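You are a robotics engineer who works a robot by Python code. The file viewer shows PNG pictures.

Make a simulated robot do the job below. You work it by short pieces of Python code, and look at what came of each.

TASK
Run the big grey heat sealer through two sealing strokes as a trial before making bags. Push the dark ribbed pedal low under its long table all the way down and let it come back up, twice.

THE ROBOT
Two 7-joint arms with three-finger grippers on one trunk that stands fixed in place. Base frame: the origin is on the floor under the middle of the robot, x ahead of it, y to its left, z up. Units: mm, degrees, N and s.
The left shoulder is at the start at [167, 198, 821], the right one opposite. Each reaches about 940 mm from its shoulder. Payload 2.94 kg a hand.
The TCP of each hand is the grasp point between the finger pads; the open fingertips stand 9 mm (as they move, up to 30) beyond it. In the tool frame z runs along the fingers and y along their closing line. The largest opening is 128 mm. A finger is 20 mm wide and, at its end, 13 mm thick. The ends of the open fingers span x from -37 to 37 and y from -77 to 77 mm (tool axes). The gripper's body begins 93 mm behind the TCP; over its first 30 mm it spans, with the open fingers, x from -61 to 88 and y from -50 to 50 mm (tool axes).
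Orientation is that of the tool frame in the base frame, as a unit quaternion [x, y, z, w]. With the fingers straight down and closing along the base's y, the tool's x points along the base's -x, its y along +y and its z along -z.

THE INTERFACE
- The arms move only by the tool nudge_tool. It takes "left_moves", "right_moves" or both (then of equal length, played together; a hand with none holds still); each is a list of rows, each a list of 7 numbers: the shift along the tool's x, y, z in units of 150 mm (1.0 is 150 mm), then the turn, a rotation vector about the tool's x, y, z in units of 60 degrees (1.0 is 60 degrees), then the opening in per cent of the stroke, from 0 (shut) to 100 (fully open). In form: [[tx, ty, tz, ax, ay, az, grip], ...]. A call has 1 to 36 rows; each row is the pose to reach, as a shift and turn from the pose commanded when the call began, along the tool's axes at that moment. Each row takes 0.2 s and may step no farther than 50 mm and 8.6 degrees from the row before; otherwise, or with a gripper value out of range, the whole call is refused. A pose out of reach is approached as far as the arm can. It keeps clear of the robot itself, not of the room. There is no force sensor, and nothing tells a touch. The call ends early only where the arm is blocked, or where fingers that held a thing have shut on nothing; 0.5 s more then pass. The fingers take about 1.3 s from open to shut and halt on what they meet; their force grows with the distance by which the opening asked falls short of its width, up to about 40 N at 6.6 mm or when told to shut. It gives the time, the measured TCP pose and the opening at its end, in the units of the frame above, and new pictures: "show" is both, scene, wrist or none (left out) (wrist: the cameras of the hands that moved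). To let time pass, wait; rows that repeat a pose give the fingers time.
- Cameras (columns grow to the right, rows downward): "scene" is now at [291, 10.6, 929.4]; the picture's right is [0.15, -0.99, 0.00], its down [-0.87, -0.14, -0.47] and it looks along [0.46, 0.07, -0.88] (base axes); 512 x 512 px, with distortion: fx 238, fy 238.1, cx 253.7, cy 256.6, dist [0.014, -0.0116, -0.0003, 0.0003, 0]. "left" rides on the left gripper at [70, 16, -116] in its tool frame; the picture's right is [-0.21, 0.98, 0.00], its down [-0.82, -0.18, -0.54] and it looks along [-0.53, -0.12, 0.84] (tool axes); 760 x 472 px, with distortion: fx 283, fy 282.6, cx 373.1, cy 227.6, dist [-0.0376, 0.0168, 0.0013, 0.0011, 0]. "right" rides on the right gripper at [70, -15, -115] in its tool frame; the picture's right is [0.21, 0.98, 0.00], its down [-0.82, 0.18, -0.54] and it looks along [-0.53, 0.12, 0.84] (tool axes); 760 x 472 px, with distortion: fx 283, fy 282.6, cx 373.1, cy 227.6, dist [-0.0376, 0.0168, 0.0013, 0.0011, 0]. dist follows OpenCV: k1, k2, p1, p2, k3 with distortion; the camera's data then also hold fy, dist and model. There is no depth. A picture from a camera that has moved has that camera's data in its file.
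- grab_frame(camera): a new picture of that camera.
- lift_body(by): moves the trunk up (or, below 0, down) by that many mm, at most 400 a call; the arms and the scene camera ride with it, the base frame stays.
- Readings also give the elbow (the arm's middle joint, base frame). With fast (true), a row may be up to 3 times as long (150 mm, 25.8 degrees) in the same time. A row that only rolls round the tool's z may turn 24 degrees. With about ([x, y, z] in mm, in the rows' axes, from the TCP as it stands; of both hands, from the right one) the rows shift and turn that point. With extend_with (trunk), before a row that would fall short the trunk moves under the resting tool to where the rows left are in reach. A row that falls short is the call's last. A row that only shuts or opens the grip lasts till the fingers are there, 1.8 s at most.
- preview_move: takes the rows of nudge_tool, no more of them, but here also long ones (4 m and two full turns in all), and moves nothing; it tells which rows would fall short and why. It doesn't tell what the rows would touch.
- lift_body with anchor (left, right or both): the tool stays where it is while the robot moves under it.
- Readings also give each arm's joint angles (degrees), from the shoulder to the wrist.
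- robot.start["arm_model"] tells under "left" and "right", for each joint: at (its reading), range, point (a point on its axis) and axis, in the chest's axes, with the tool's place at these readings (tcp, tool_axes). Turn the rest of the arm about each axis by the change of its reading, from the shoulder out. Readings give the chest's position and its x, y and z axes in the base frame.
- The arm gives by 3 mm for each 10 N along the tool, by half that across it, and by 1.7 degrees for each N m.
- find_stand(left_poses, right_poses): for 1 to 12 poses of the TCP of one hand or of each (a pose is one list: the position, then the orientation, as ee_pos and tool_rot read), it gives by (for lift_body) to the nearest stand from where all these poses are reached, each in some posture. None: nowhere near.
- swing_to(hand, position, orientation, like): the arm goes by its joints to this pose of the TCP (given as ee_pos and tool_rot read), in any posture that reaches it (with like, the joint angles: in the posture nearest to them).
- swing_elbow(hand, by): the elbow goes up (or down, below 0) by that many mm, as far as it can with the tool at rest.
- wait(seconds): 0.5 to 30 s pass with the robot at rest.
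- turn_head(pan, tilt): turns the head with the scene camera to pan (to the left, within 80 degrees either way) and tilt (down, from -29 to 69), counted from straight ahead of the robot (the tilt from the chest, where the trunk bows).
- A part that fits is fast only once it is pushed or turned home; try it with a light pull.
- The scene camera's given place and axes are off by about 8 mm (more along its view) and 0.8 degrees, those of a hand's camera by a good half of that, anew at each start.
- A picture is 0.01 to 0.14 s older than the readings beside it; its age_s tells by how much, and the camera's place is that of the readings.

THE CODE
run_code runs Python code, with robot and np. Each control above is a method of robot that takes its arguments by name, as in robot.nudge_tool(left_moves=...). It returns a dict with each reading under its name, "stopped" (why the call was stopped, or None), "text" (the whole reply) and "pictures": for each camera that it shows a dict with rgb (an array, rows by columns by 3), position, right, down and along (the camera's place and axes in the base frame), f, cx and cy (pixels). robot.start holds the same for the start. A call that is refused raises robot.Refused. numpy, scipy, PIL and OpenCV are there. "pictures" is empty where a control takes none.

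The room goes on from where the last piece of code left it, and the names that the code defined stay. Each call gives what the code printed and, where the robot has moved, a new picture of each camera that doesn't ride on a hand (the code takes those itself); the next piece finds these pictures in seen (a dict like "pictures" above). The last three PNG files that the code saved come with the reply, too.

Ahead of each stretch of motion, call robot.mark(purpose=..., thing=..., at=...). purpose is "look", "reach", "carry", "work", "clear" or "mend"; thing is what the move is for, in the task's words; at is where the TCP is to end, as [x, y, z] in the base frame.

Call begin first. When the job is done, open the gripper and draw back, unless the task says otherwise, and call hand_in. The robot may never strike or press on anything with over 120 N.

Request:
begin()

```text
The code runs in /workdir/runs/start0.
time: 0.0
left_ee_pos: [415.8, 255.4, 414.3]
left_tool_rot: [-0.001, 1.0, 0.0, 0.0]
left_width: 128.0
left_joint angles: [31.1, 41.1, 5.0, 138.8, 40.3, -115.0, 35.1]
left_elbow: [147.0, 419.6, 529.5]
right_ee_pos: [475.0, -109.5, 449.6]
right_tool_rot: [0.0, 1.0, -0.001, 0.0]
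right_width: 128.1
right_joint angles: [65.0, 48.1, -29.3, 133.3, 51.4, -115.2, 69.8]
right_elbow: [344.7, -394.9, 563.9]
trunk travel left (down, up): [-52.0, 495.0]
chest position: [144.4, -0.3, 841.2]
chest axes: [[0.6801, -0.0001, -0.7331], [0.0002, 1.0, 0.0], [0.7331, -0.0002, 0.6801]]
head pan, tilt: [8.9, 62.1]
at 0 s; pictures: scene
```

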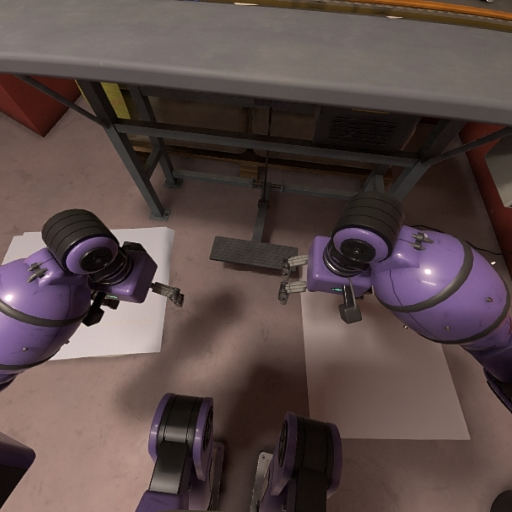

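```python
from PIL import Image
import cv2
print(robot.start.keys())
print(robot.start['arm_model'])
P={}
for c in ['scene','left','right']:
    r=robot.grab_frame(camera=c)
    p=r['pictures'][c]; P[c]=p
    print(c,{k:v for k,v in p.items() if k!='rgb'})
    im=Image.fromarray(p['rgb']); im=im.resize((im.width*2,im.height*2),Image.LANCZOS); im.save(c+'0.png')
```

```text
dict_keys(['stopped', 'text', 'time', 'left_ee_pos', 'left_tool_rot', 'left_width', 'left_joint angles', 'left_elbow', 'right_ee_pos', 'right_tool_rot', 'right_width', 'right_joint angles', 'right_elbow', 'trunk travel left (down, up)', 'chest position', 'chest axes', 'head pan, tilt', 'pictures', 'arm_model'])
{'left': {'at': [31.12, 41.11, 4.96, 138.76, 40.27, -114.97, 35.11], 'range': [[-66.0, 170.0], [-23.0, 147.0], [-147.0, 147.0], [2.0, 144.0], [-164.0, 164.0], [-115.0, 115.0], [-172.0, 172.0]], 'point': [[20.0, 125.6, 0.0], [31.1, 197.7, 3.0], [82.7, 265.2, -65.6], [229.2, 420.1, -208.5], [279.6, 374.8, -119.4], [324.1, 255.7, 70.4], [364.4, 255.7, 33.0]], 'axis': [[0.0, -0.9553, -0.2955], [0.856, -0.1528, 0.4938], [-0.4725, -0.6186, 0.6278], [0.2828, -0.7811, -0.5568], [-0.195, 0.5215, -0.8307], [-0.3913, -0.818, -0.4217], [-0.7331, 0.0, 0.6802]], 'slides': [False, False, False, False, False, False, False], 'tcp': [498.6, 255.7, -91.5], 'tool_axes': [[-0.6802, 0.0002, -0.7331], [0.0001, 1.0, 0.0001], [0.7331, 0.0, -0.6802]]}, 'right': {'at': [65.02, 48.1, -29.32, 133.26, 51.4, -115.17, 69.76], 'range': [[-66.0, 170.0], [-23.0, 147.0], [-147.0, 147.0], [2.0, 144.0], [-164.0, 164.0], [-115.0, 115.0], [-172.0, 172.0]], 'point': [[20.0, -125.6, 0.0], [39.5, -194.9, 11.9], [124.5, -260.2, -9.3], [341.3, -393.6, -42.3], [361.1, -303.0, 20.4], [338.6, -109.0, 139.0], [378.9, -109.0, 101.6]], 'axis':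 [[0.0, -0.9553, 0.2955], [-0.4222, -0.2679, -0.866], [0.7777, -0.5978, -0.1943], [-0.1993, -0.5276, 0.8258], [-0.0987, 0.8492, 0.5187], [0.6376, -0.3462, 0.6882], [0.7334, -0.0003, -0.6797]], 'slides': [False, False, False, False, False, False, False], 'tcp': [513.1, -109.0, -22.8], 'tool_axes': [[-0.6797, 0.0003, -0.7335], [0.0004, 1.0, 0.0], [0.7334, -0.0003, -0.6797]]}}
scene {'position': array([291. ,  10.6, 929.4]), 'right': array([ 0.1542, -0.988 ,  0.    ]), 'down': array([-0.8733, -0.1362, -0.4678]), 'along': array([ 0.4622,  0.0721, -0.8838]), 'f': 238.0, 'cx': 253.7, 'cy': 256.6, 'fy': 238.1, 'dist': array([ 0.014 , -0.0116, -0.0003,  0.0003,  0.    ]), 'model': 'radial', 'age_s': 0.024}
left {'position': array([344.9, 270.2, 530. ]), 'right': array([2.145e-01, 9.767e-01, 6.000e-04]), 'down': array([ 0.8218, -0.1807,  0.5405]), 'along': array([ 0.528 , -0.1153, -0.8414]), 'f': 283.0, 'cx': 373.1, 'cy': 227.6, 'fy': 282.6, 'dist': array([-0.0376,  0.0168,  0.0013,  0.0011,  0.    ]), 'model': 'radial', 'age_s': 0.037}
right {'position': array([ 405.9, -123.4,  566.4]), 'right': array([-2.148e-01,  9.766e-01,  4.000e-04]), 'down': array([0.8208, 0.1803, 0.5421]), 'along': array([ 0.5293,  0.1168, -0.8403]), 'f': 283.0, 'cx': 373.1, 'cy': 227.6, 'fy': 282.6, 'dist': array([-0.0376,  0.0168,  0.0013,  0.0011,  0.    ]), 'model': 'radial', 'age_s': 0.015}
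at 0 s; pictures: scene0.png, left0.png, right0.png
```

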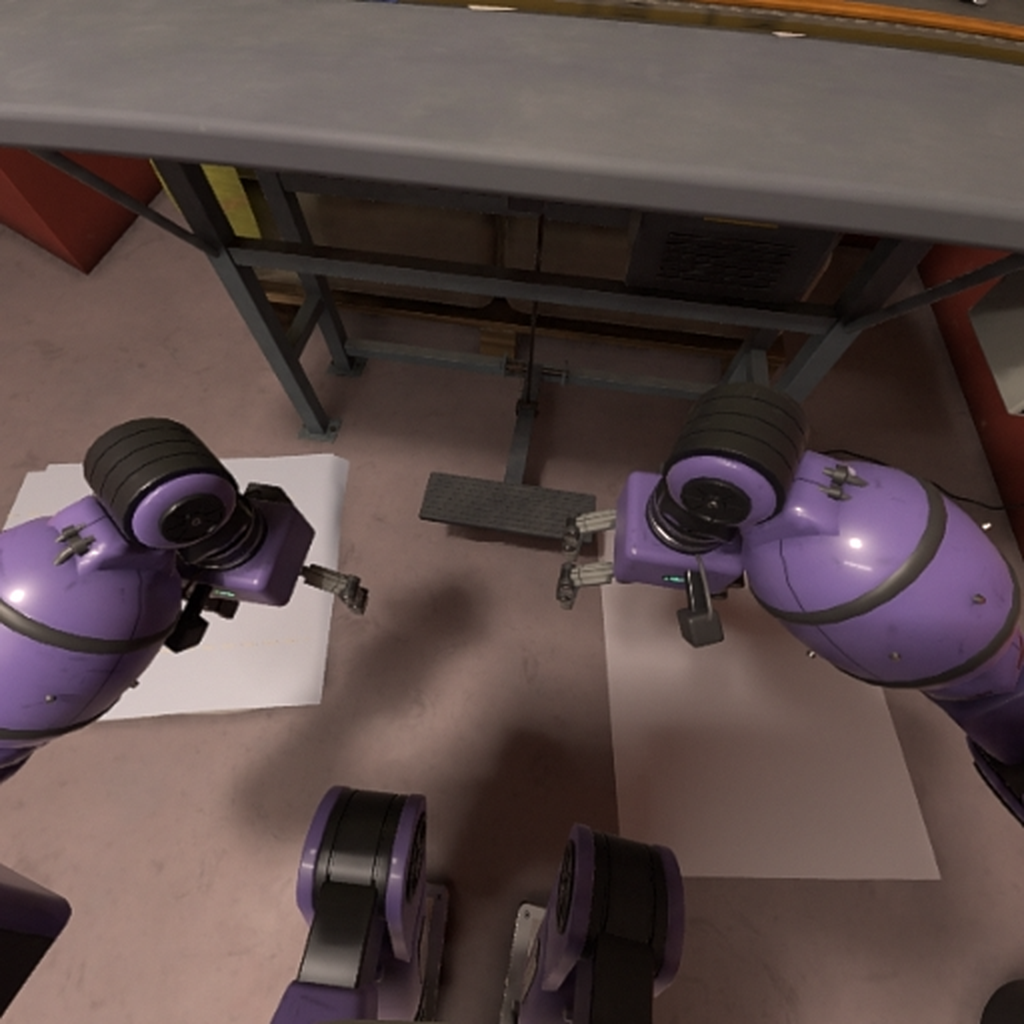

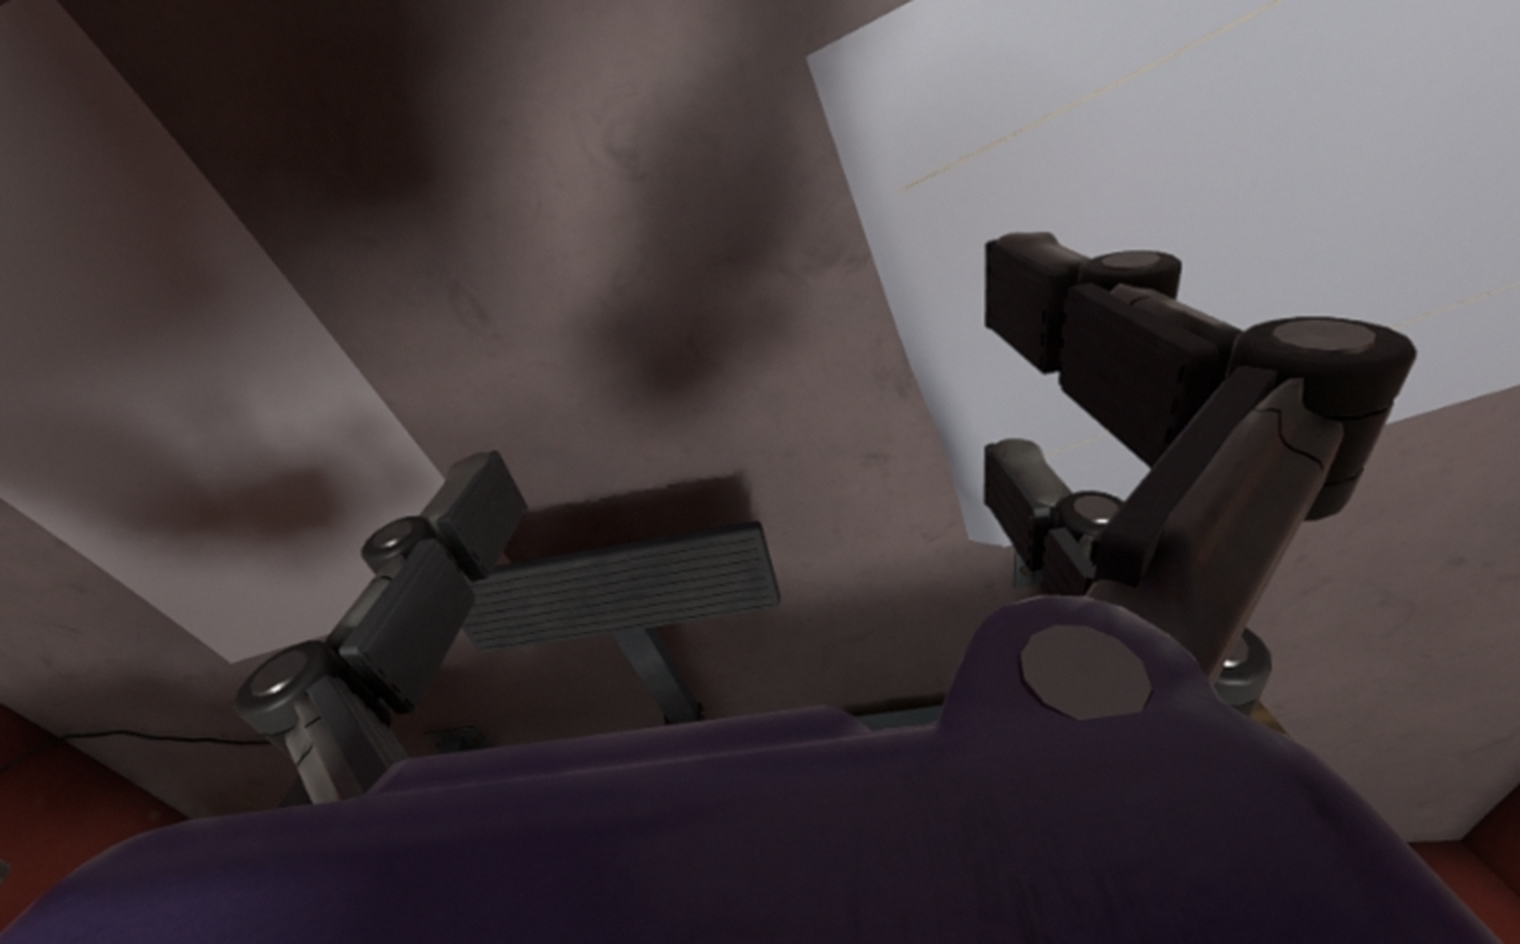

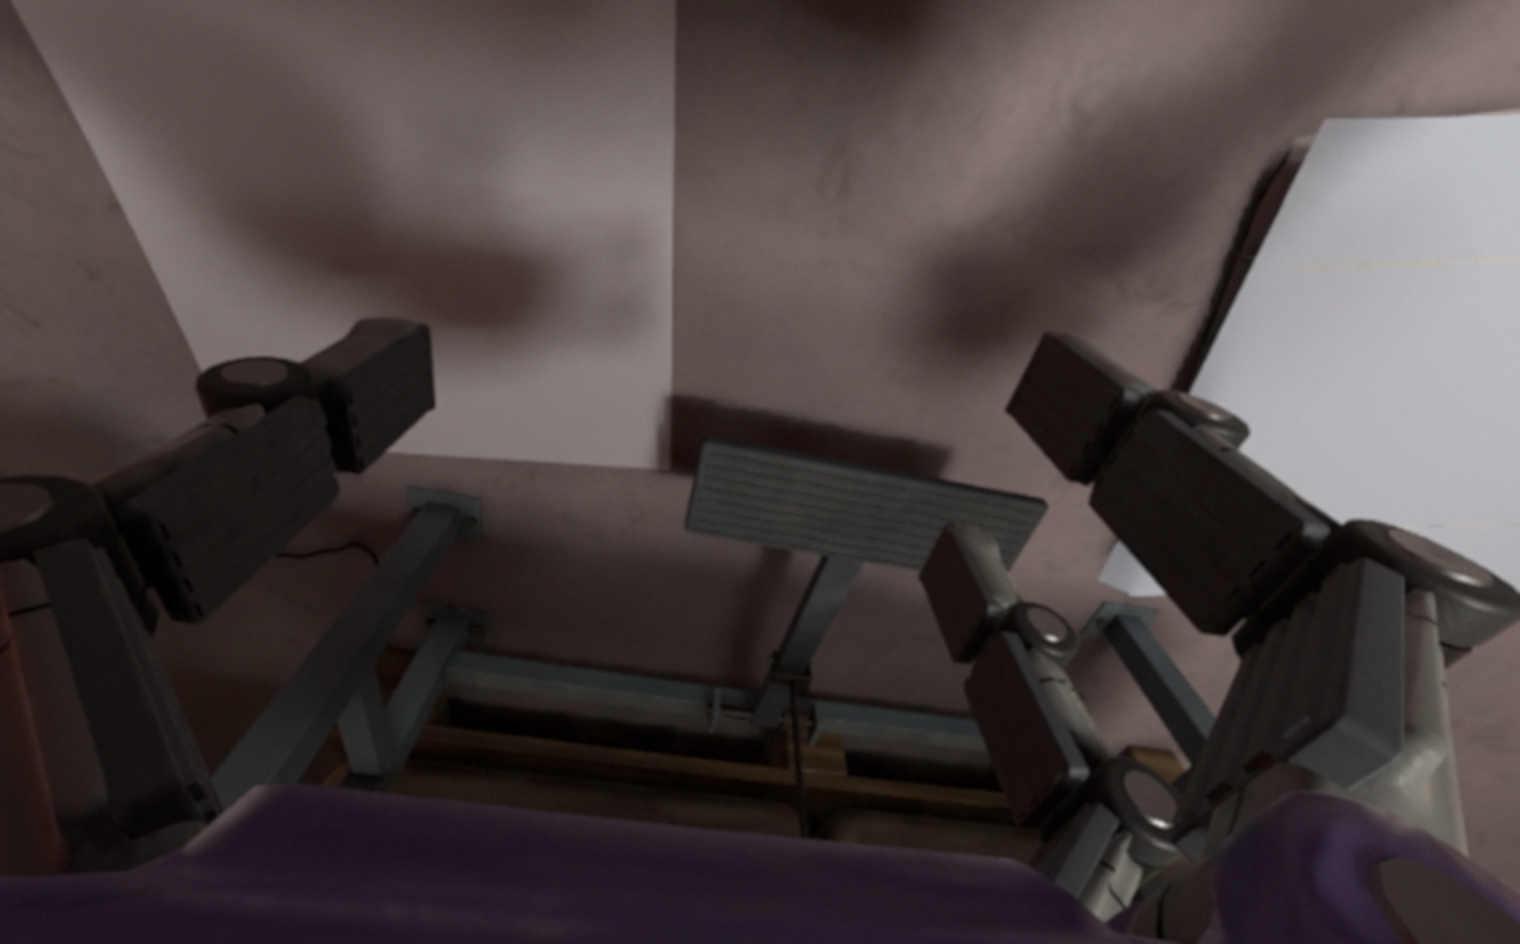

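```python
def crop(p,box,s,name,gain=1.0):
    a=np.clip(p['rgb'].astype(float)*gain,0,255).astype(np.uint8)
    im=Image.fromarray(a).crop(box); im=im.resize((im.width*s,im.height*s),Image.BICUBIC); im.save(name)
crop(P['scene'],(190,120,330,290),7,'a.png',1.8)
crop(P['left'],(210,230,410,380),6,'b.png',1.8)
crop(P['right'],(320,200,540,430),5,'c.png',2.0)
```

```text
at 0 s; pictures: a.png, b.png, c.png
```

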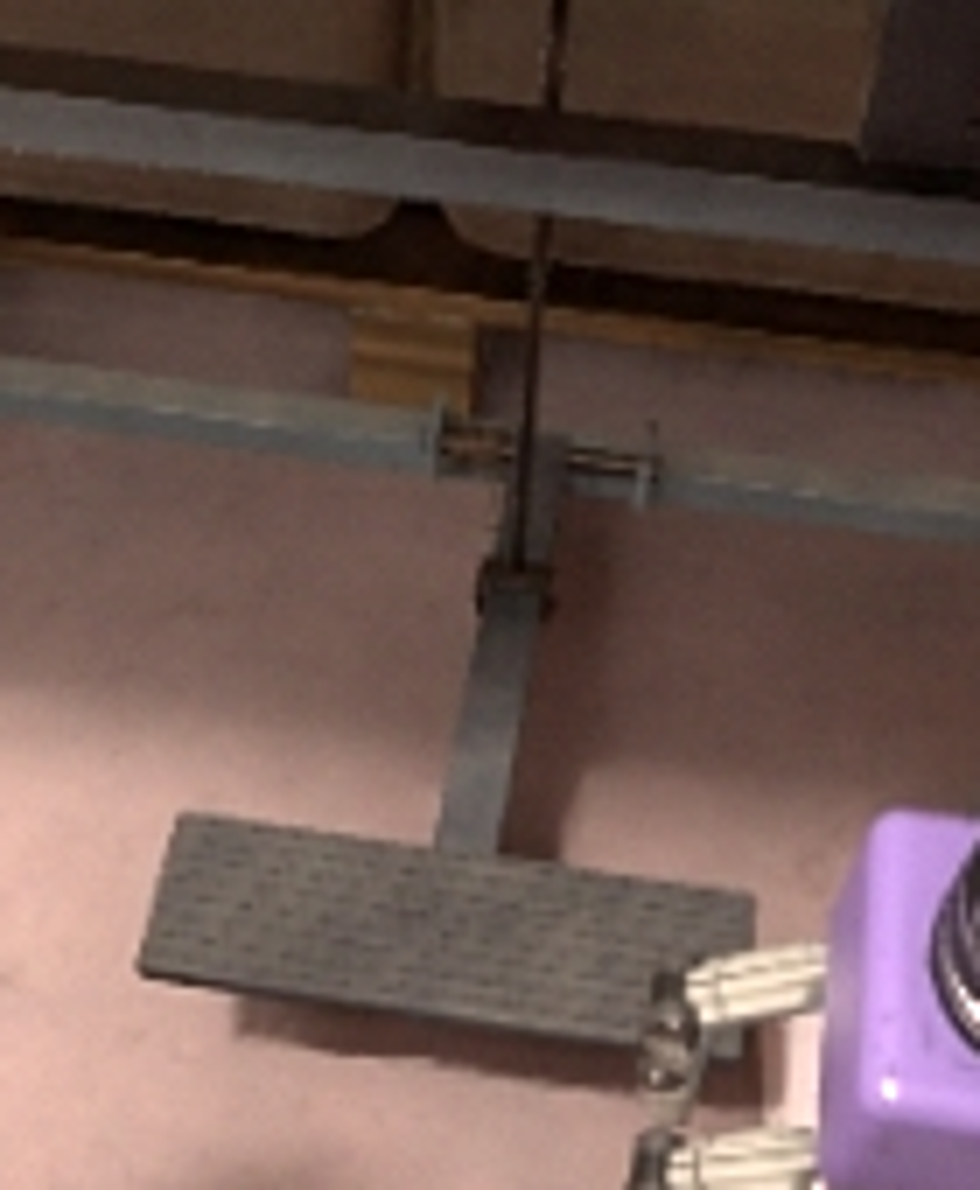

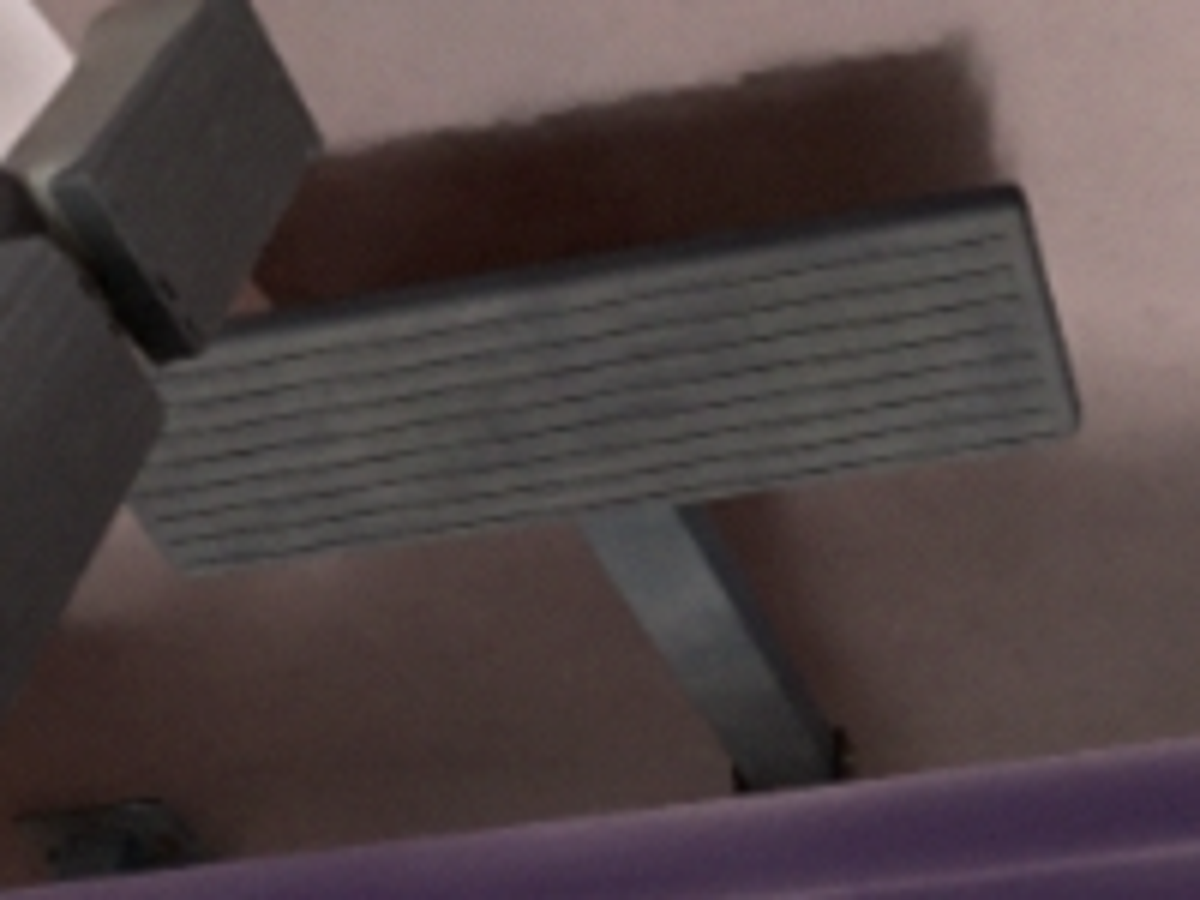

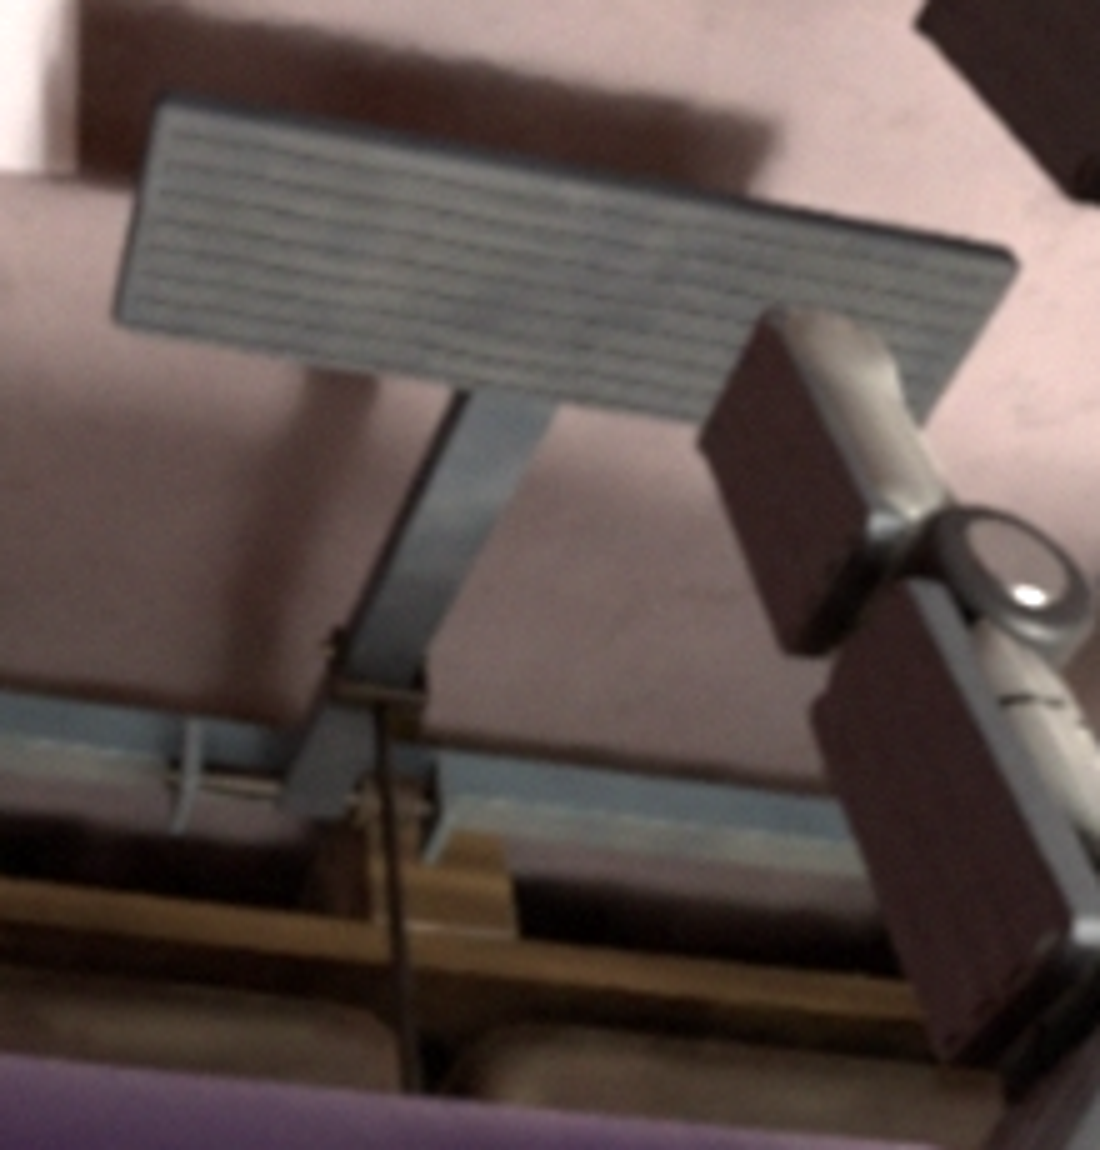

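```python
def ray(p,uv):
    K=np.array([[p['f'],0,p['cx']],[0,p['fy'],p['cy']],[0,0,1.]])
    x,y=cv2.undistortPoints(np.array([[uv]],float),K,np.array(p['dist'])).ravel()
    d=p['right']*x+p['down']*y+p['along']; return np.array(p['position'],float),d/np.linalg.norm(d)
def tri(*obs):
    A=np.zeros((3,3));b=np.zeros(3);rs=[ray(p,uv) for p,uv in obs]
    for o,d in rs:
        M=np.eye(3)-np.outer(d,d);A+=M;b+=M@o
    X=np.linalg.solve(A,b)
    return X.round(1),[round(float(np.linalg.norm(np.cross(X-o,d))),1) for o,d in rs]
def onz(p,uv,z):
    o,d=ray(p,uv); return (o+d*(z-o[2])/d[2]).round(1)
def proj(p,X):
    K=np.array([[p['f'],0,p['cx']],[0,p['fy'],p['cy']],[0,0,1.]])
    R=np.array([p['right'],p['down'],p['along']]);Y=(np.atleast_2d(X)-p['position'])@R.T
    return cv2.projectPoints(Y.astype(float),np.zeros(3),np.zeros(3),K,np.array(p['dist']))[0].reshape(-1,2)
S=lambda u,v:(P['scene'],(190+u/7-.5,120+v/7-.5))
L=lambda u,v:(P['left'],(210+u/6-.5,230+v/6-.5))
Rr=lambda u,v:(P['right'],(320+u/5-.5,200+v/5-.5))
print('near-left',tri(S(138,964),L(1020,200),Rr(1018,263)),tri(L(1020,200),Rr(1018,263)))
print('far-left',tri(S(180,813),L(1075,430)))
print('far-right',tri(S(757,895),L(188,577),Rr(120,323)),tri(L(188,577),Rr(120,323)))
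print('near-right',tri(S(742,1048),Rr(163,105)))
print('lever',tri(S(468,852),L(628,508),Rr(514,398)))
print('clevis',tri(S(517,578),Rr(380,692)))
print('pivot R',tri(S(645,465),Rr(190,782)))
print('pivot L',tri(S(440,437),Rr(437,808)))
S2=lambda u,v:(P['scene'],(u/2-.5,v/2-.5))
L2=lambda u,v:(P['left'],(u/2-.5,v/2-.5))
R2=lambda u,v:(P['right'],(u/2-.5,v/2-.5))
print('foot L',tri(S2(298,437),R2(1160,608)),tri(S2(335,442),R2(1103,601)))
print('paper',tri(S2(321,704),L2(807,57),R2(1324,119)))
for z in (700,750,800,850):
    print(z,[onz(*S2(*uv),z) for uv in [(30,148),(512,198),(1000,248)]])
for z in (300,400,500):
    print(z,[onz(*S2(*uv),z) for uv in [(235,262),(535,300),(830,335)]])
```

```text
near-left (array([660.1, 221.7, 155.1]), [13.9, 9.9, 4.5]) (array([655.4, 214.3, 155.2]), [2.2, 2.2])
far-left (array([742.2, 220.8, 173. ]), [11.3, 11.3])
far-right (array([757.7, -94.7, 155. ]), [11.7, 3.9, 8.5]) (array([ 761.3, -103. ,  150.1]), [0.1, 0.1])
near-right (array([728.1, -97.4,  37.9]), [2.6, 2.6])
lever (array([764.8,  63. , 149.1]), [11.5, 6.4, 6.8])
clevis (array([999.3,  71.8, 113.7]), [7.3, 7.3])
pivot R (array([ 1.1265e+03, -1.1000e+00,  9.4200e+01]), [9.4, 9.4])
pivot L (array([1139.7,  144.6,   83.4]), [6.0, 6.0])
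foot L (array([918.9, 637.1, -26.1]), [4.4, 4.4]) (array([922.6, 543.2, -28.2]), [2.1, 2.1])
paper (array([329. , 322. ,  67.5]), [15.7, 7.0, 10.5])
700 [array([723.3, 529.5, 700. ]), array([706.5,  72.4, 700. ]), array([ 700.5, -311.6,  700. ])]
750 [array([629.1, 416.4, 750. ]), array([615.9,  58.9, 750. ]), array([ 611.3, -241.4,  750. ])]
800 [array([534.9, 303.3, 800. ]), array([525.4,  45.5, 800. ]), array([ 522. , -171.1,  800. ])]
850 [array([440.6, 190.2, 850. ]), array([434.8,  32. , 850. ]), array([ 432.7, -100.9,  850. ])]
300 [array([1115.2,  711.1,  300. ]), array([1096.5,   83.6,  300. ]), array([1083.9, -469.9,  300. ])]
400 [array([984.3, 599.8, 400. ]), array([968.5,  72. , 400. ]), array([ 957.9, -393.6,  400. ])]
500 [array([853.3, 488.5, 500. ]), array([840.5,  60.4, 500. ]), array([ 831.9, -317.2,  500. ])]
at 0 s; pictures: none, as the robot has not moved
```

```python
from scipy.spatial.transform import Rotation as Rot
robot.mark(purpose="look",thing="heat sealer's jaw and pedal",at=list(robot.start['left_ee_pos']))
r=robot.turn_head(pan=7,tilt=36)
print(r['text'])
P['s1']=r['pictures']['scene']
crop(P['s1'],(0,0,512,512),2,'a.png',1.2)
def ori(tilt,yaw=0):
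    # fingers down, leaned forward by tilt
    return Rot.from_euler('z',yaw,degrees=True)*Rot.from_euler('y',-tilt,degrees=True)*Rot.from_quat([0,1,0,0])
for t in (0,10,20,30,40):
  for z in (100,70,40):
    q=list(ori(t).as_quat())
    try:
        r=robot.find_stand(left_poses=[[700,60,200]+q,[690,60,z]+q])
        print(t,z,r['text'])
    except Exception as e: print(t,z,e)
```

```text
time: 1.3
left_ee_pos: [415.8, 255.5, 414.3]
left_tool_rot: [-0.001, 1.0, 0.0, 0.0]
left_width: 128.0
left_joint angles: [31.1, 41.1, 5.0, 138.8, 40.3, -115.0, 35.1]
left_elbow: [147.0, 419.6, 529.5]
right_ee_pos: [475.0, -109.4, 449.6]
right_tool_rot: [0.0, 1.0, -0.001, 0.0]
right_width: 128.1
right_joint angles: [65.0, 48.1, -29.3, 133.3, 51.4, -115.2, 69.8]
right_elbow: [344.7, -394.9, 563.9]
trunk travel left (down, up): [-52.0, 495.0]
chest position: [144.4, -0.3, 841.2]
chest axes: [[0.6801, 0.0, -0.7331], [0.0, 1.0, 0.0], [0.7331, 0.0, 0.6801]]
head pan, tilt: [7.1, 35.9]
0 100 by: None
0 70 by: None
0 40 by: None
10 100 by: None
10 70 by: None
10 40 by: None
20 100 by: None
20 70 by: None
20 40 by: None
30 100 by: None
30 70 by: None
30 40 by: None
40 100 by: 0.0
40 70 by: None
40 40 by: None
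at 1 s; pictures: scene, a.png
```

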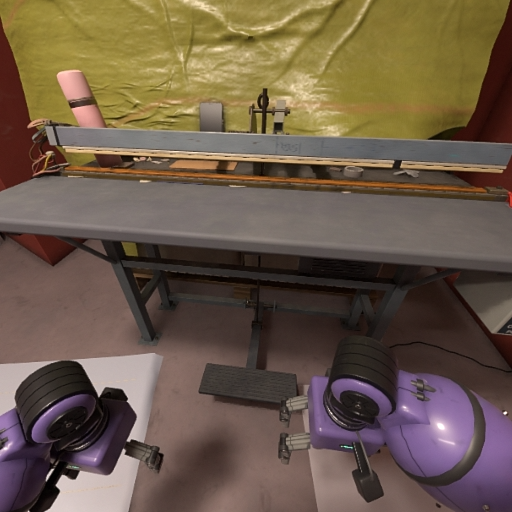

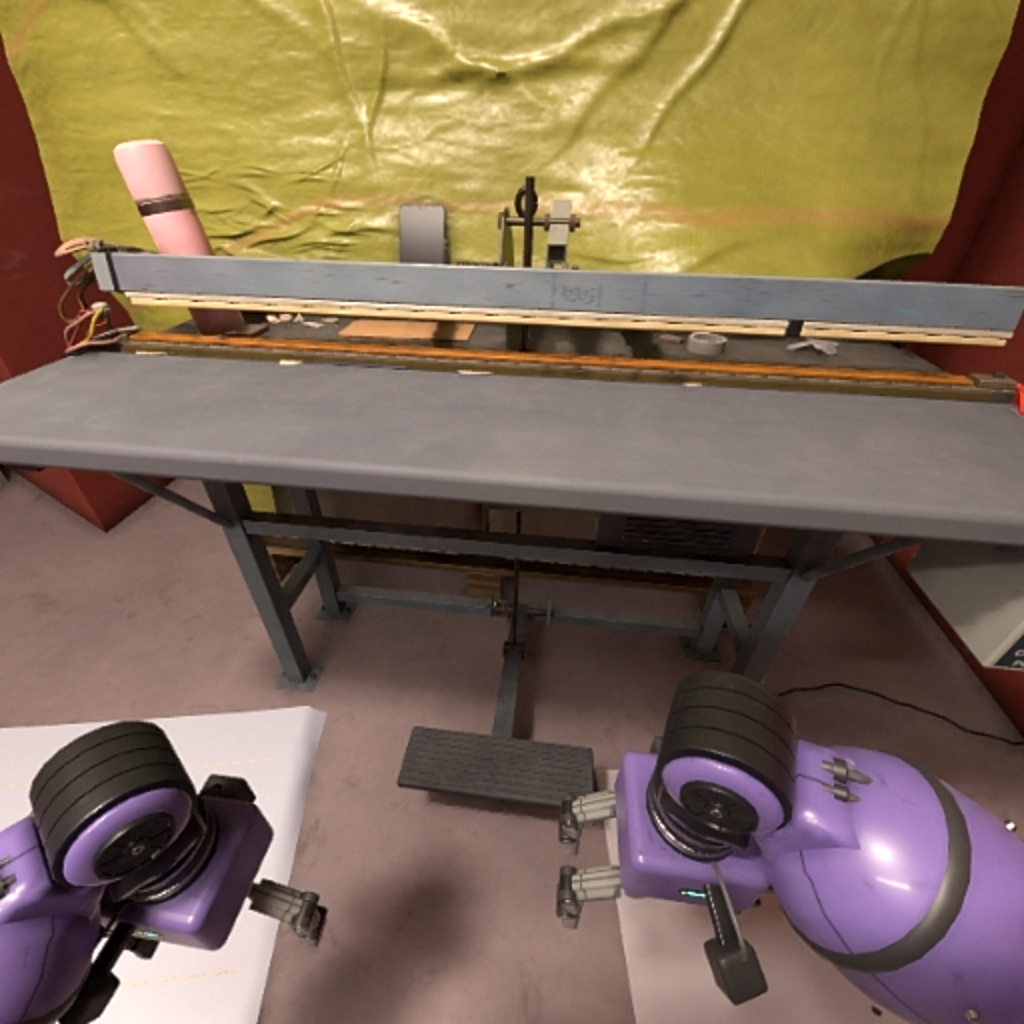

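```python
print({k:v for k,v in P['s1'].items() if k!='rgb'})
crop(P['s1'],(185,270,325,420),7,'a.png',1.8)
import time
t0=time.time()
for hand,y in (('left',60),('left',120),('left',170),('right',30),('right',-50)):
  for t in (10,20,30,40):
    out=[]
    for z in (110,90,70,50,30):
        q=list(ori(t).as_quat())
        r=robot.find_stand(**{hand+'_poses':[[675,y,z]+q]})
        out.append((z,r['by']))
    print(hand,y,t,out)
print(time.time()-t0)
```

```text
{'position': array([318. ,  11.9, 967.8]), 'right': array([ 0.1233, -0.9924,  0.    ]), 'down': array([-0.5823, -0.0724, -0.8098]), 'along': array([ 0.8036,  0.0999, -0.5867]), 'f': 238.0, 'cx': 253.7, 'cy': 256.6, 'fy': 238.1, 'dist': array([ 0.014 , -0.0116, -0.0003,  0.0003,  0.    ]), 'model': 'radial', 'age_s': 0.023}
left 60 10 [(110, None), (90, None), (70, None), (50, None), (30, None)]
left 60 20 [(110, 0.0), (90, None), (70, None), (50, None), (30, None)]
left 60 30 [(110, 0.0), (90, 0.0), (70, None), (50, None), (30, None)]
left 60 40 [(110, 0.0), (90, 0.0), (70, None), (50, None), (30, None)]
left 120 10 [(110, None), (90, None), (70, None), (50, None), (30, None)]
left 120 20 [(110, 0.0), (90, 0.0), (70, None), (50, None), (30, None)]
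left 120 30 [(110, 0.0), (90, 0.0), (70, None), (50, None), (30, None)]
left 120 40 [(110, 0.0), (90, 0.0), (70, None), (50, None), (30, None)]
left 170 10 [(110, 0.0), (90, None), (70, None), (50, None), (30, None)]
left 170 20 [(110, 0.0), (90, 0.0), (70, None), (50, None), (30, None)]
left 170 30 [(110, 0.0), (90, 0.0), (70, None), (50, None), (30, None)]
left 170 40 [(110, 0.0), (90, 0.0), (70, None), (50, None), (30, None)]
right 30 10 [(110, None), (90, None), (70, None), (50, None), (30, None)]
right 30 20 [(110, None), (90, None), (70, None), (50, None), (30, None)]
right 30 30 [(110, None), (90, None), (70, None), (50, None), (30, None)]
right 30 40 [(110, None), (90, None), (70, None), (50, None), (30, None)]
right -50 10 [(110, None), (90, None), (70, None), (50, None), (30, None)]
right -50 20 [(110, 0.0), (90, None), (70, None), (50, None), (30, None)]
right -50 30 [(110, 0.0), (90, 0.0), (70, None), (50, None), (30, None)]
right -50 40 [(110, 0.0), (90, 0.0), (70, None), (50, None), (30, None)]
4.985323905944824
at 1 s; pictures: scene, a.png
```

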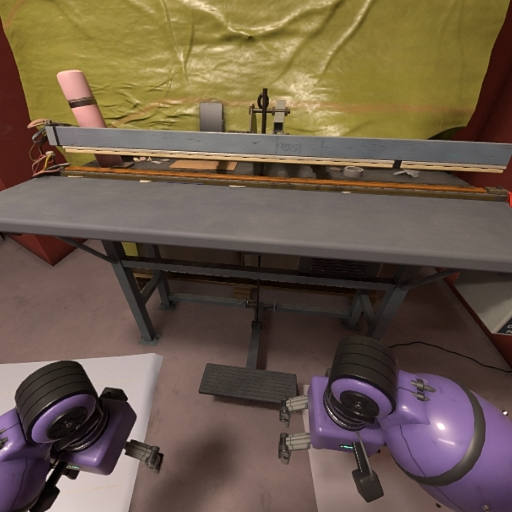

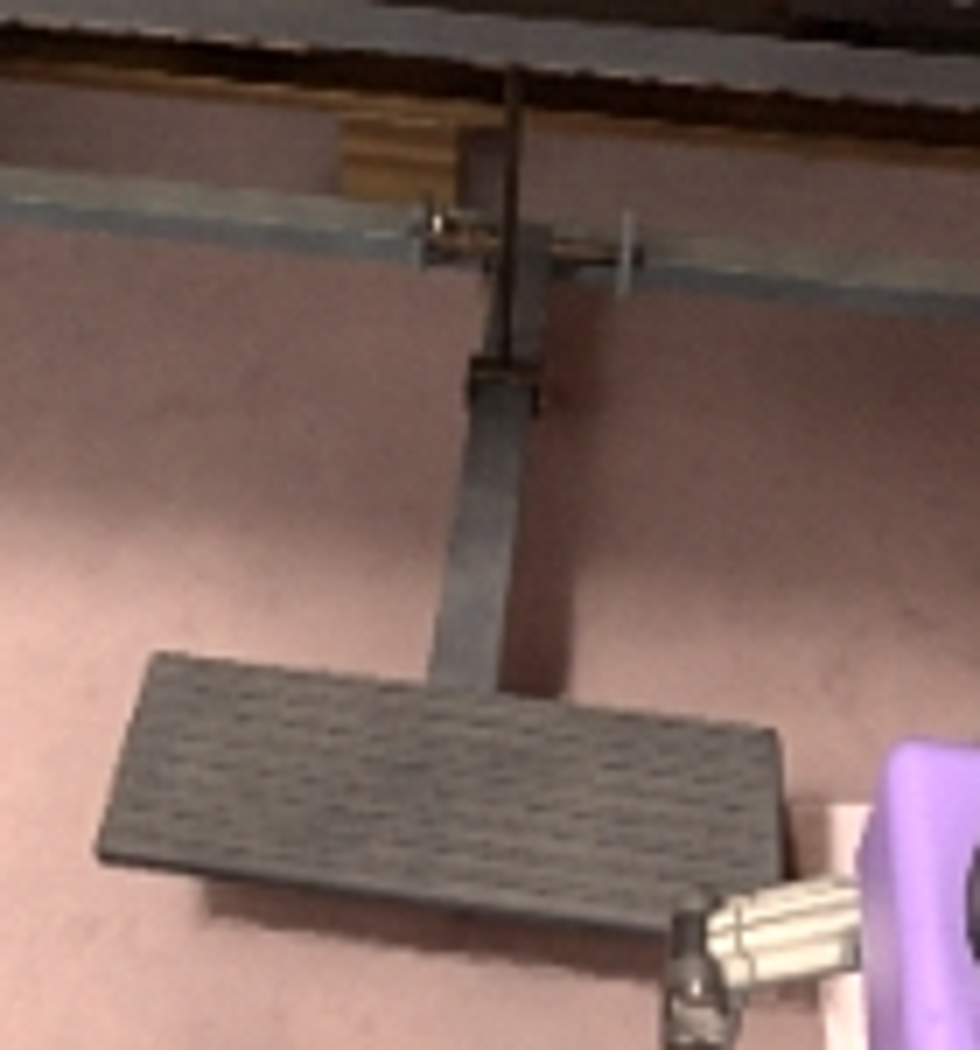

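```python
from scipy.optimize import least_squares
S1=lambda u,v:(P['s1'],(185+u/7-.5,270+v/7-.5))
S12=lambda u,v:(P['s1'],(u/2-.5,v/2-.5))
for k in P: P[k]['cam']={'scene':0,'s1':0,'left':1,'right':2}[k]
obs={
'NL':[S(138,964),L(1020,200),Rr(1018,263),S1(97,850)],
'FL':[S(180,813),L(1075,430),S1(153,652)],
'FR':[S(757,895),L(188,577),Rr(120,323),S1(778,730)],
'lev':[S(468,852),L(628,508),Rr(514,398),S1(462,688)],
'clev':[S(517,578),Rr(380,692),S1(505,372)],
'pR':[S(645,465),Rr(190,782),S1(627,252)],
'pL':[S(440,437),Rr(437,808),S1(420,228)],
'paper':[S2(321,704),L2(807,57),R2(1324,119)],
'fL1':[S2(298,437),R2(1160,608),S12(277,688)],
'fL2':[S2(335,442),R2(1103,601),S12(313,692)],
}
def adj(p,c):
    q=dict(p);B=np.array([p['right'],p['down'],p['along']]).T
    c=c[p['cam']];q['position']=p['position']+B@c[:3]
    B2=B@Rot.from_rotvec(np.radians(c[3:])).as_matrix()
    q['right'],q['down'],q['along']=B2.T;return q
def BA(obs):
    names=list(obs)
    x0=np.r_[np.zeros(18),np.concatenate([tri(*obs[n])[0] for n in names])]
    def res(x):
        c=x[:18].reshape(3,6);X=dict(zip(names,x[18:].reshape(-1,3)));o=[]
        for n in names:
            for p,uv in obs[n]: o+=list((proj(adj(p,c),X[n])[0]-uv)/0.7)
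            if n.startswith('fL'): o.append((X[n][2]-4)/3)
        o+=list((c/np.array([[5,5,8,.6,.6,.6],[3,3,4,.35,.35,.35],[3,3,4,.35,.35,.35]])).ravel())
        o.append((X['FL'][2]-X['FR'][2])/1)
        return np.array(o)
    s=least_squares(res,x0)
    print(s.cost,s.x[:18].reshape(3,6).round(2))
    X=dict(zip(names,s.x[18:].reshape(-1,3)))
    for n in names: print(n,X[n].round(1))
    return s.x[:18].reshape(3,6),X
np.set_printoptions(suppress=True)
C,X=BA(obs)
cur=robot.grab_frame(camera='scene')
def rows(cur_p,cur_R,poses):
    out=[]
    for p,R,g in poses:
        out.append(list(cur_R.inv().apply(np.array(p,float)-cur_p)/150)+list(np.degrees((cur_R.inv()*R).as_rotvec())/60)+[g])
    return [[float(v) for v in r] for r in out]
p0=np.array(cur['left_ee_pos']);R0=Rot.from_quat(cur['left_tool_rot'])
for t in (20,30):
  for z in (90,70,50):
    print(t,z,robot.preview_move(left_moves=rows(p0,R0,[([680,130,220],ori(t),0),([675,130,z],ori(t),0)]))['text'])
```

```text
13.512632754478743 [[ 4.9   2.14 -4.45 -0.4   0.97 -0.69]
 [-0.26  0.76 -5.38 -0.02  0.02  0.25]
 [ 1.53 -0.19  8.53  0.09 -0.2   0.04]]
NL [659.8 213.  150.4]
FL [754.1 211.4 154. ]
FR [ 756.5 -103.4  154.1]
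lev [763.8  54.2 147.5]
clev [965.2  53.4 139.5]
pR [1093.9  -15.5  115.1]
pL [1106.7  125.5  103.2]
paper [327.3 318.2  52.6]
fL1 [885.5 583.6   4.5]
fL2 [888.6 496.1   3.9]
Traceback (most recent call last):
  File "code6", line 47, in <module>
    p0=np.array(cur['left_ee_pos']);R0=Rot.from_quat(cur['left_tool_rot'])
                ~~~^^^^^^^^^^^^^^^
KeyError: 'left_ee_pos'
at 1 s; pictures: none, as the robot has not moved
```

```python
cur=robot.start
p0=np.array(cur['left_ee_pos']);R0=Rot.from_quat(cur['left_tool_rot'])
for t in (20,30):
  for z in (90,70,50):
    print(t,z,robot.preview_move(left_moves=rows(p0,R0,[([680,130,220],ori(t),0),([675,130,z],ori(t),0)]))['text'])
# table edge from the two head poses
def plane(p,a,b):
    q=adj(p,C);o,d1=ray(q,a);_,d2=ray(q,b);n=np.cross(d1,d2);return n,n@o
n1,c1=plane(P['scene'],(100,82),(400,113));n2,c2=plane(P['s1'],(100,239.5),(400,264))
print(np.linalg.solve(np.array([n1,n2,[0,1,0]]),[c1,c2,50]))
```

```text
20 90 every row is in reach
20 70 every row is in reach
20 50 every row is in reach
30 90 every row is in reach
30 70 every row is in reach
30 50 every row is in reach
[648.99785809  50.         730.65050686]
at 1 s; pictures: scene
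```

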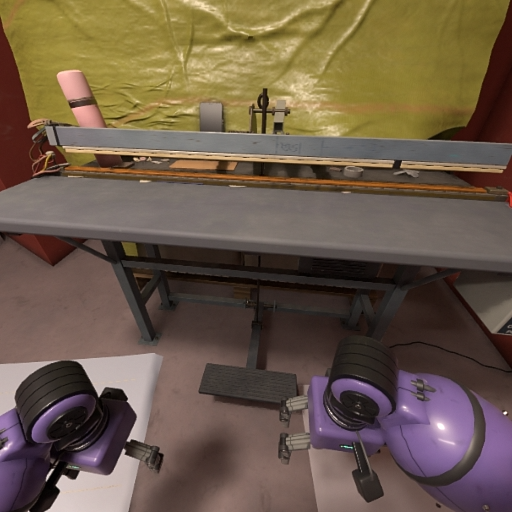

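```python
for y in (60,100):
  for t in (10,20,30):
    for z in (90,70,50,30):
      print(y,t,z,robot.preview_move(left_moves=rows(p0,R0,[([695,y,220],ori(t),0),([695,y,z],ori(t),0)]))['text'])
```

```text
60 10 90 every row is in reach
60 10 70 left hand would fall short: row 2 (row 2: the arm is stretched; short by 11.0 mm and 0.0 degrees; the last pose is in reach with the trunk moved by -50.0 mm; with extend_with the robot looks for a place from which the rows are in reach)
60 10 50 left hand would fall short: row 2 (row 2: the arm is stretched; short by 31.0 mm and 0.0 degrees; the last pose is in reach with the trunk moved by -50.0 mm; with extend_with the robot looks for a place from which the rows are in reach)
60 10 30 left hand would fall short: row 2 (row 2: the arm is stretched; short by 52.0 mm and 0.0 degrees; no clear posture reaches the last pose from here; with extend_with the robot looks for a place from which the rows are in reach)
60 20 90 every row is in reach
60 20 70 every row is in reach
60 20 50 left hand would fall short: row 2 (row 2: the arm is stretched; short by 9.0 mm and 0.0 degrees; the last pose is in reach with the trunk moved by -50.0 mm; with extend_with the robot looks for a place from which the rows are in reach)
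60 20 30 left hand would fall short: row 2 (row 2: the arm is stretched; short by 28.0 mm and 0.0 degrees; the last pose is in reach with the trunk moved by -50.0 mm; with extend_with the robot looks for a place from which the rows are in reach)
60 30 90 every row is in reach
60 30 70 every row is in reach
60 30 50 every row is in reach
60 30 30 left hand would fall short: row 2 (row 2: the arm is stretched; short by 18.0 mm and 0.0 degrees; the last pose is in reach with the trunk moved by -50.0 mm; with extend_with the robot looks for a place from which the rows are in reach)
100 10 90 every row is in reach
100 10 70 every row is in reach
100 10 50 left hand would fall short: row 2 (row 2: the arm is stretched; short by 22.0 mm and 0.0 degrees; the last pose is in reach with the trunk moved by -50.0 mm; with extend_with the robot looks for a place from which the rows are in reach)
100 10 30 left hand would fall short: row 2 (row 2: the arm is stretched; short by 42.0 mm and 0.0 degrees; the last pose is in reach with the trunk moved by -50.0 mm; with extend_with the robot looks for a place from which the rows are in reach)
100 20 90 every row is in reach
100 20 70 every row is in reach
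100 20 50 every row is in reach
100 20 30 left hand would fall short: row 2 (row 2: the arm is stretched; short by 21.0 mm and 0.0 degrees; the last pose is in reach with the trunk moved by -50.0 mm; with extend_with the robot looks for a place from which the rows are in reach)
100 30 90 every row is in reach
100 30 70 every row is in reach
100 30 50 every row is in reach
100 30 30 left hand would fall short: row 2 (row 2: the arm is stretched; short by 11.0 mm and 0.0 degrees; the last pose is in reach with the trunk moved by -50.0 mm; with extend_with the robot looks for a place from which the rows are in reach)
at 1 s; pictures: scene
```

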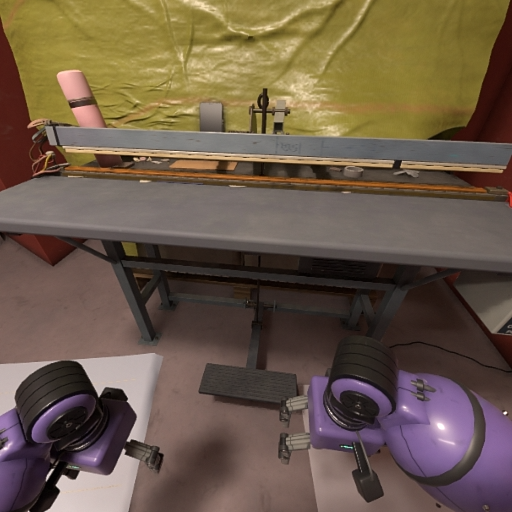

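```python
from scipy.spatial.transform import Slerp
cmd_p,cmd_R=p0.copy(),R0
def go(p,R,n,g=0,show='both',smooth=True):
    global cmd_p,cmd_R
    p=np.array(p,float);sl=Slerp([0,1],Rot.concatenate([cmd_R,R]));ps=[]
    for i in range(1,n+1):
        s=i/n
        if smooth: s=s*s*(3-2*s)
        ps.append((cmd_p+(p-cmd_p)*s,sl(s),g))
    r=robot.nudge_tool(left_moves=rows(cmd_p,cmd_R,ps),show=show)
    cmd_p,cmd_R=p,R
    print('cmd',p,'meas',r['left_ee_pos'],'err',(np.array(r['left_ee_pos'])-p).round(1),'rot',np.degrees((R.inv()*Rot.from_quat(r['left_tool_rot'])).as_rotvec()).round(2),'w',r['left_width'],'stopped',r['stopped'],'chest',r['chest position'])
    return r
print(robot.preview_move(left_moves=rows(p0,R0,[([715,80,228],ori(20),0),([715,80,80],ori(20),0)]))['text'])
robot.mark(purpose="reach",thing="dark ribbed pedal",at=[715,80,228])
r=go([715,80,228],ori(20),14)
print(r['text'])
H=r['pictures']
crop(H['left'],(0,0,760,472),2,'b.png',1.6)
crop(H['scene'],(0,0,512,512),2,'a.png',1.3)
```

```text
every row is in reach
cmd [715.  80. 228.] meas [716.1, 79.8, 229.2] err [ 1.1 -0.2  1.2] rot [0.13 0.19 0.09] w 0.0 stopped None chest [144.6, -0.3, 840.8]
time: 4.5
left_ee_pos: [716.1, 79.8, 229.2]
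left_tool_rot: [0.001, 0.985, -0.001, 0.172]
left_width: 0.0
left_joint angles: [69.6, 26.3, -28.3, 74.5, 15.8, -69.0, 39.1]
left_elbow: [355.9, 264.3, 511.0]
right_ee_pos: [475.0, -109.6, 449.6]
right_tool_rot: [0.0, 1.0, -0.001, 0.0]
right_width: 128.1
right_joint angles: [65.0, 48.1, -29.3, 133.3, 51.4, -115.2, 69.8]
right_elbow: [346.3, -394.5, 562.0]
left joints allow a turn about the tool's z of: [150.0, -180.0]
trunk travel left (down, up): [-52.0, 495.0]
chest position: [144.6, -0.3, 840.8]
chest axes: [[0.6799, -0.0001, -0.7333], [0.0001, 1.0, 0.0], [0.7333, 0.0, 0.6799]]
head pan, tilt: [7.1, 35.9]
at 5 s; pictures: scene, b.png, a.png
```

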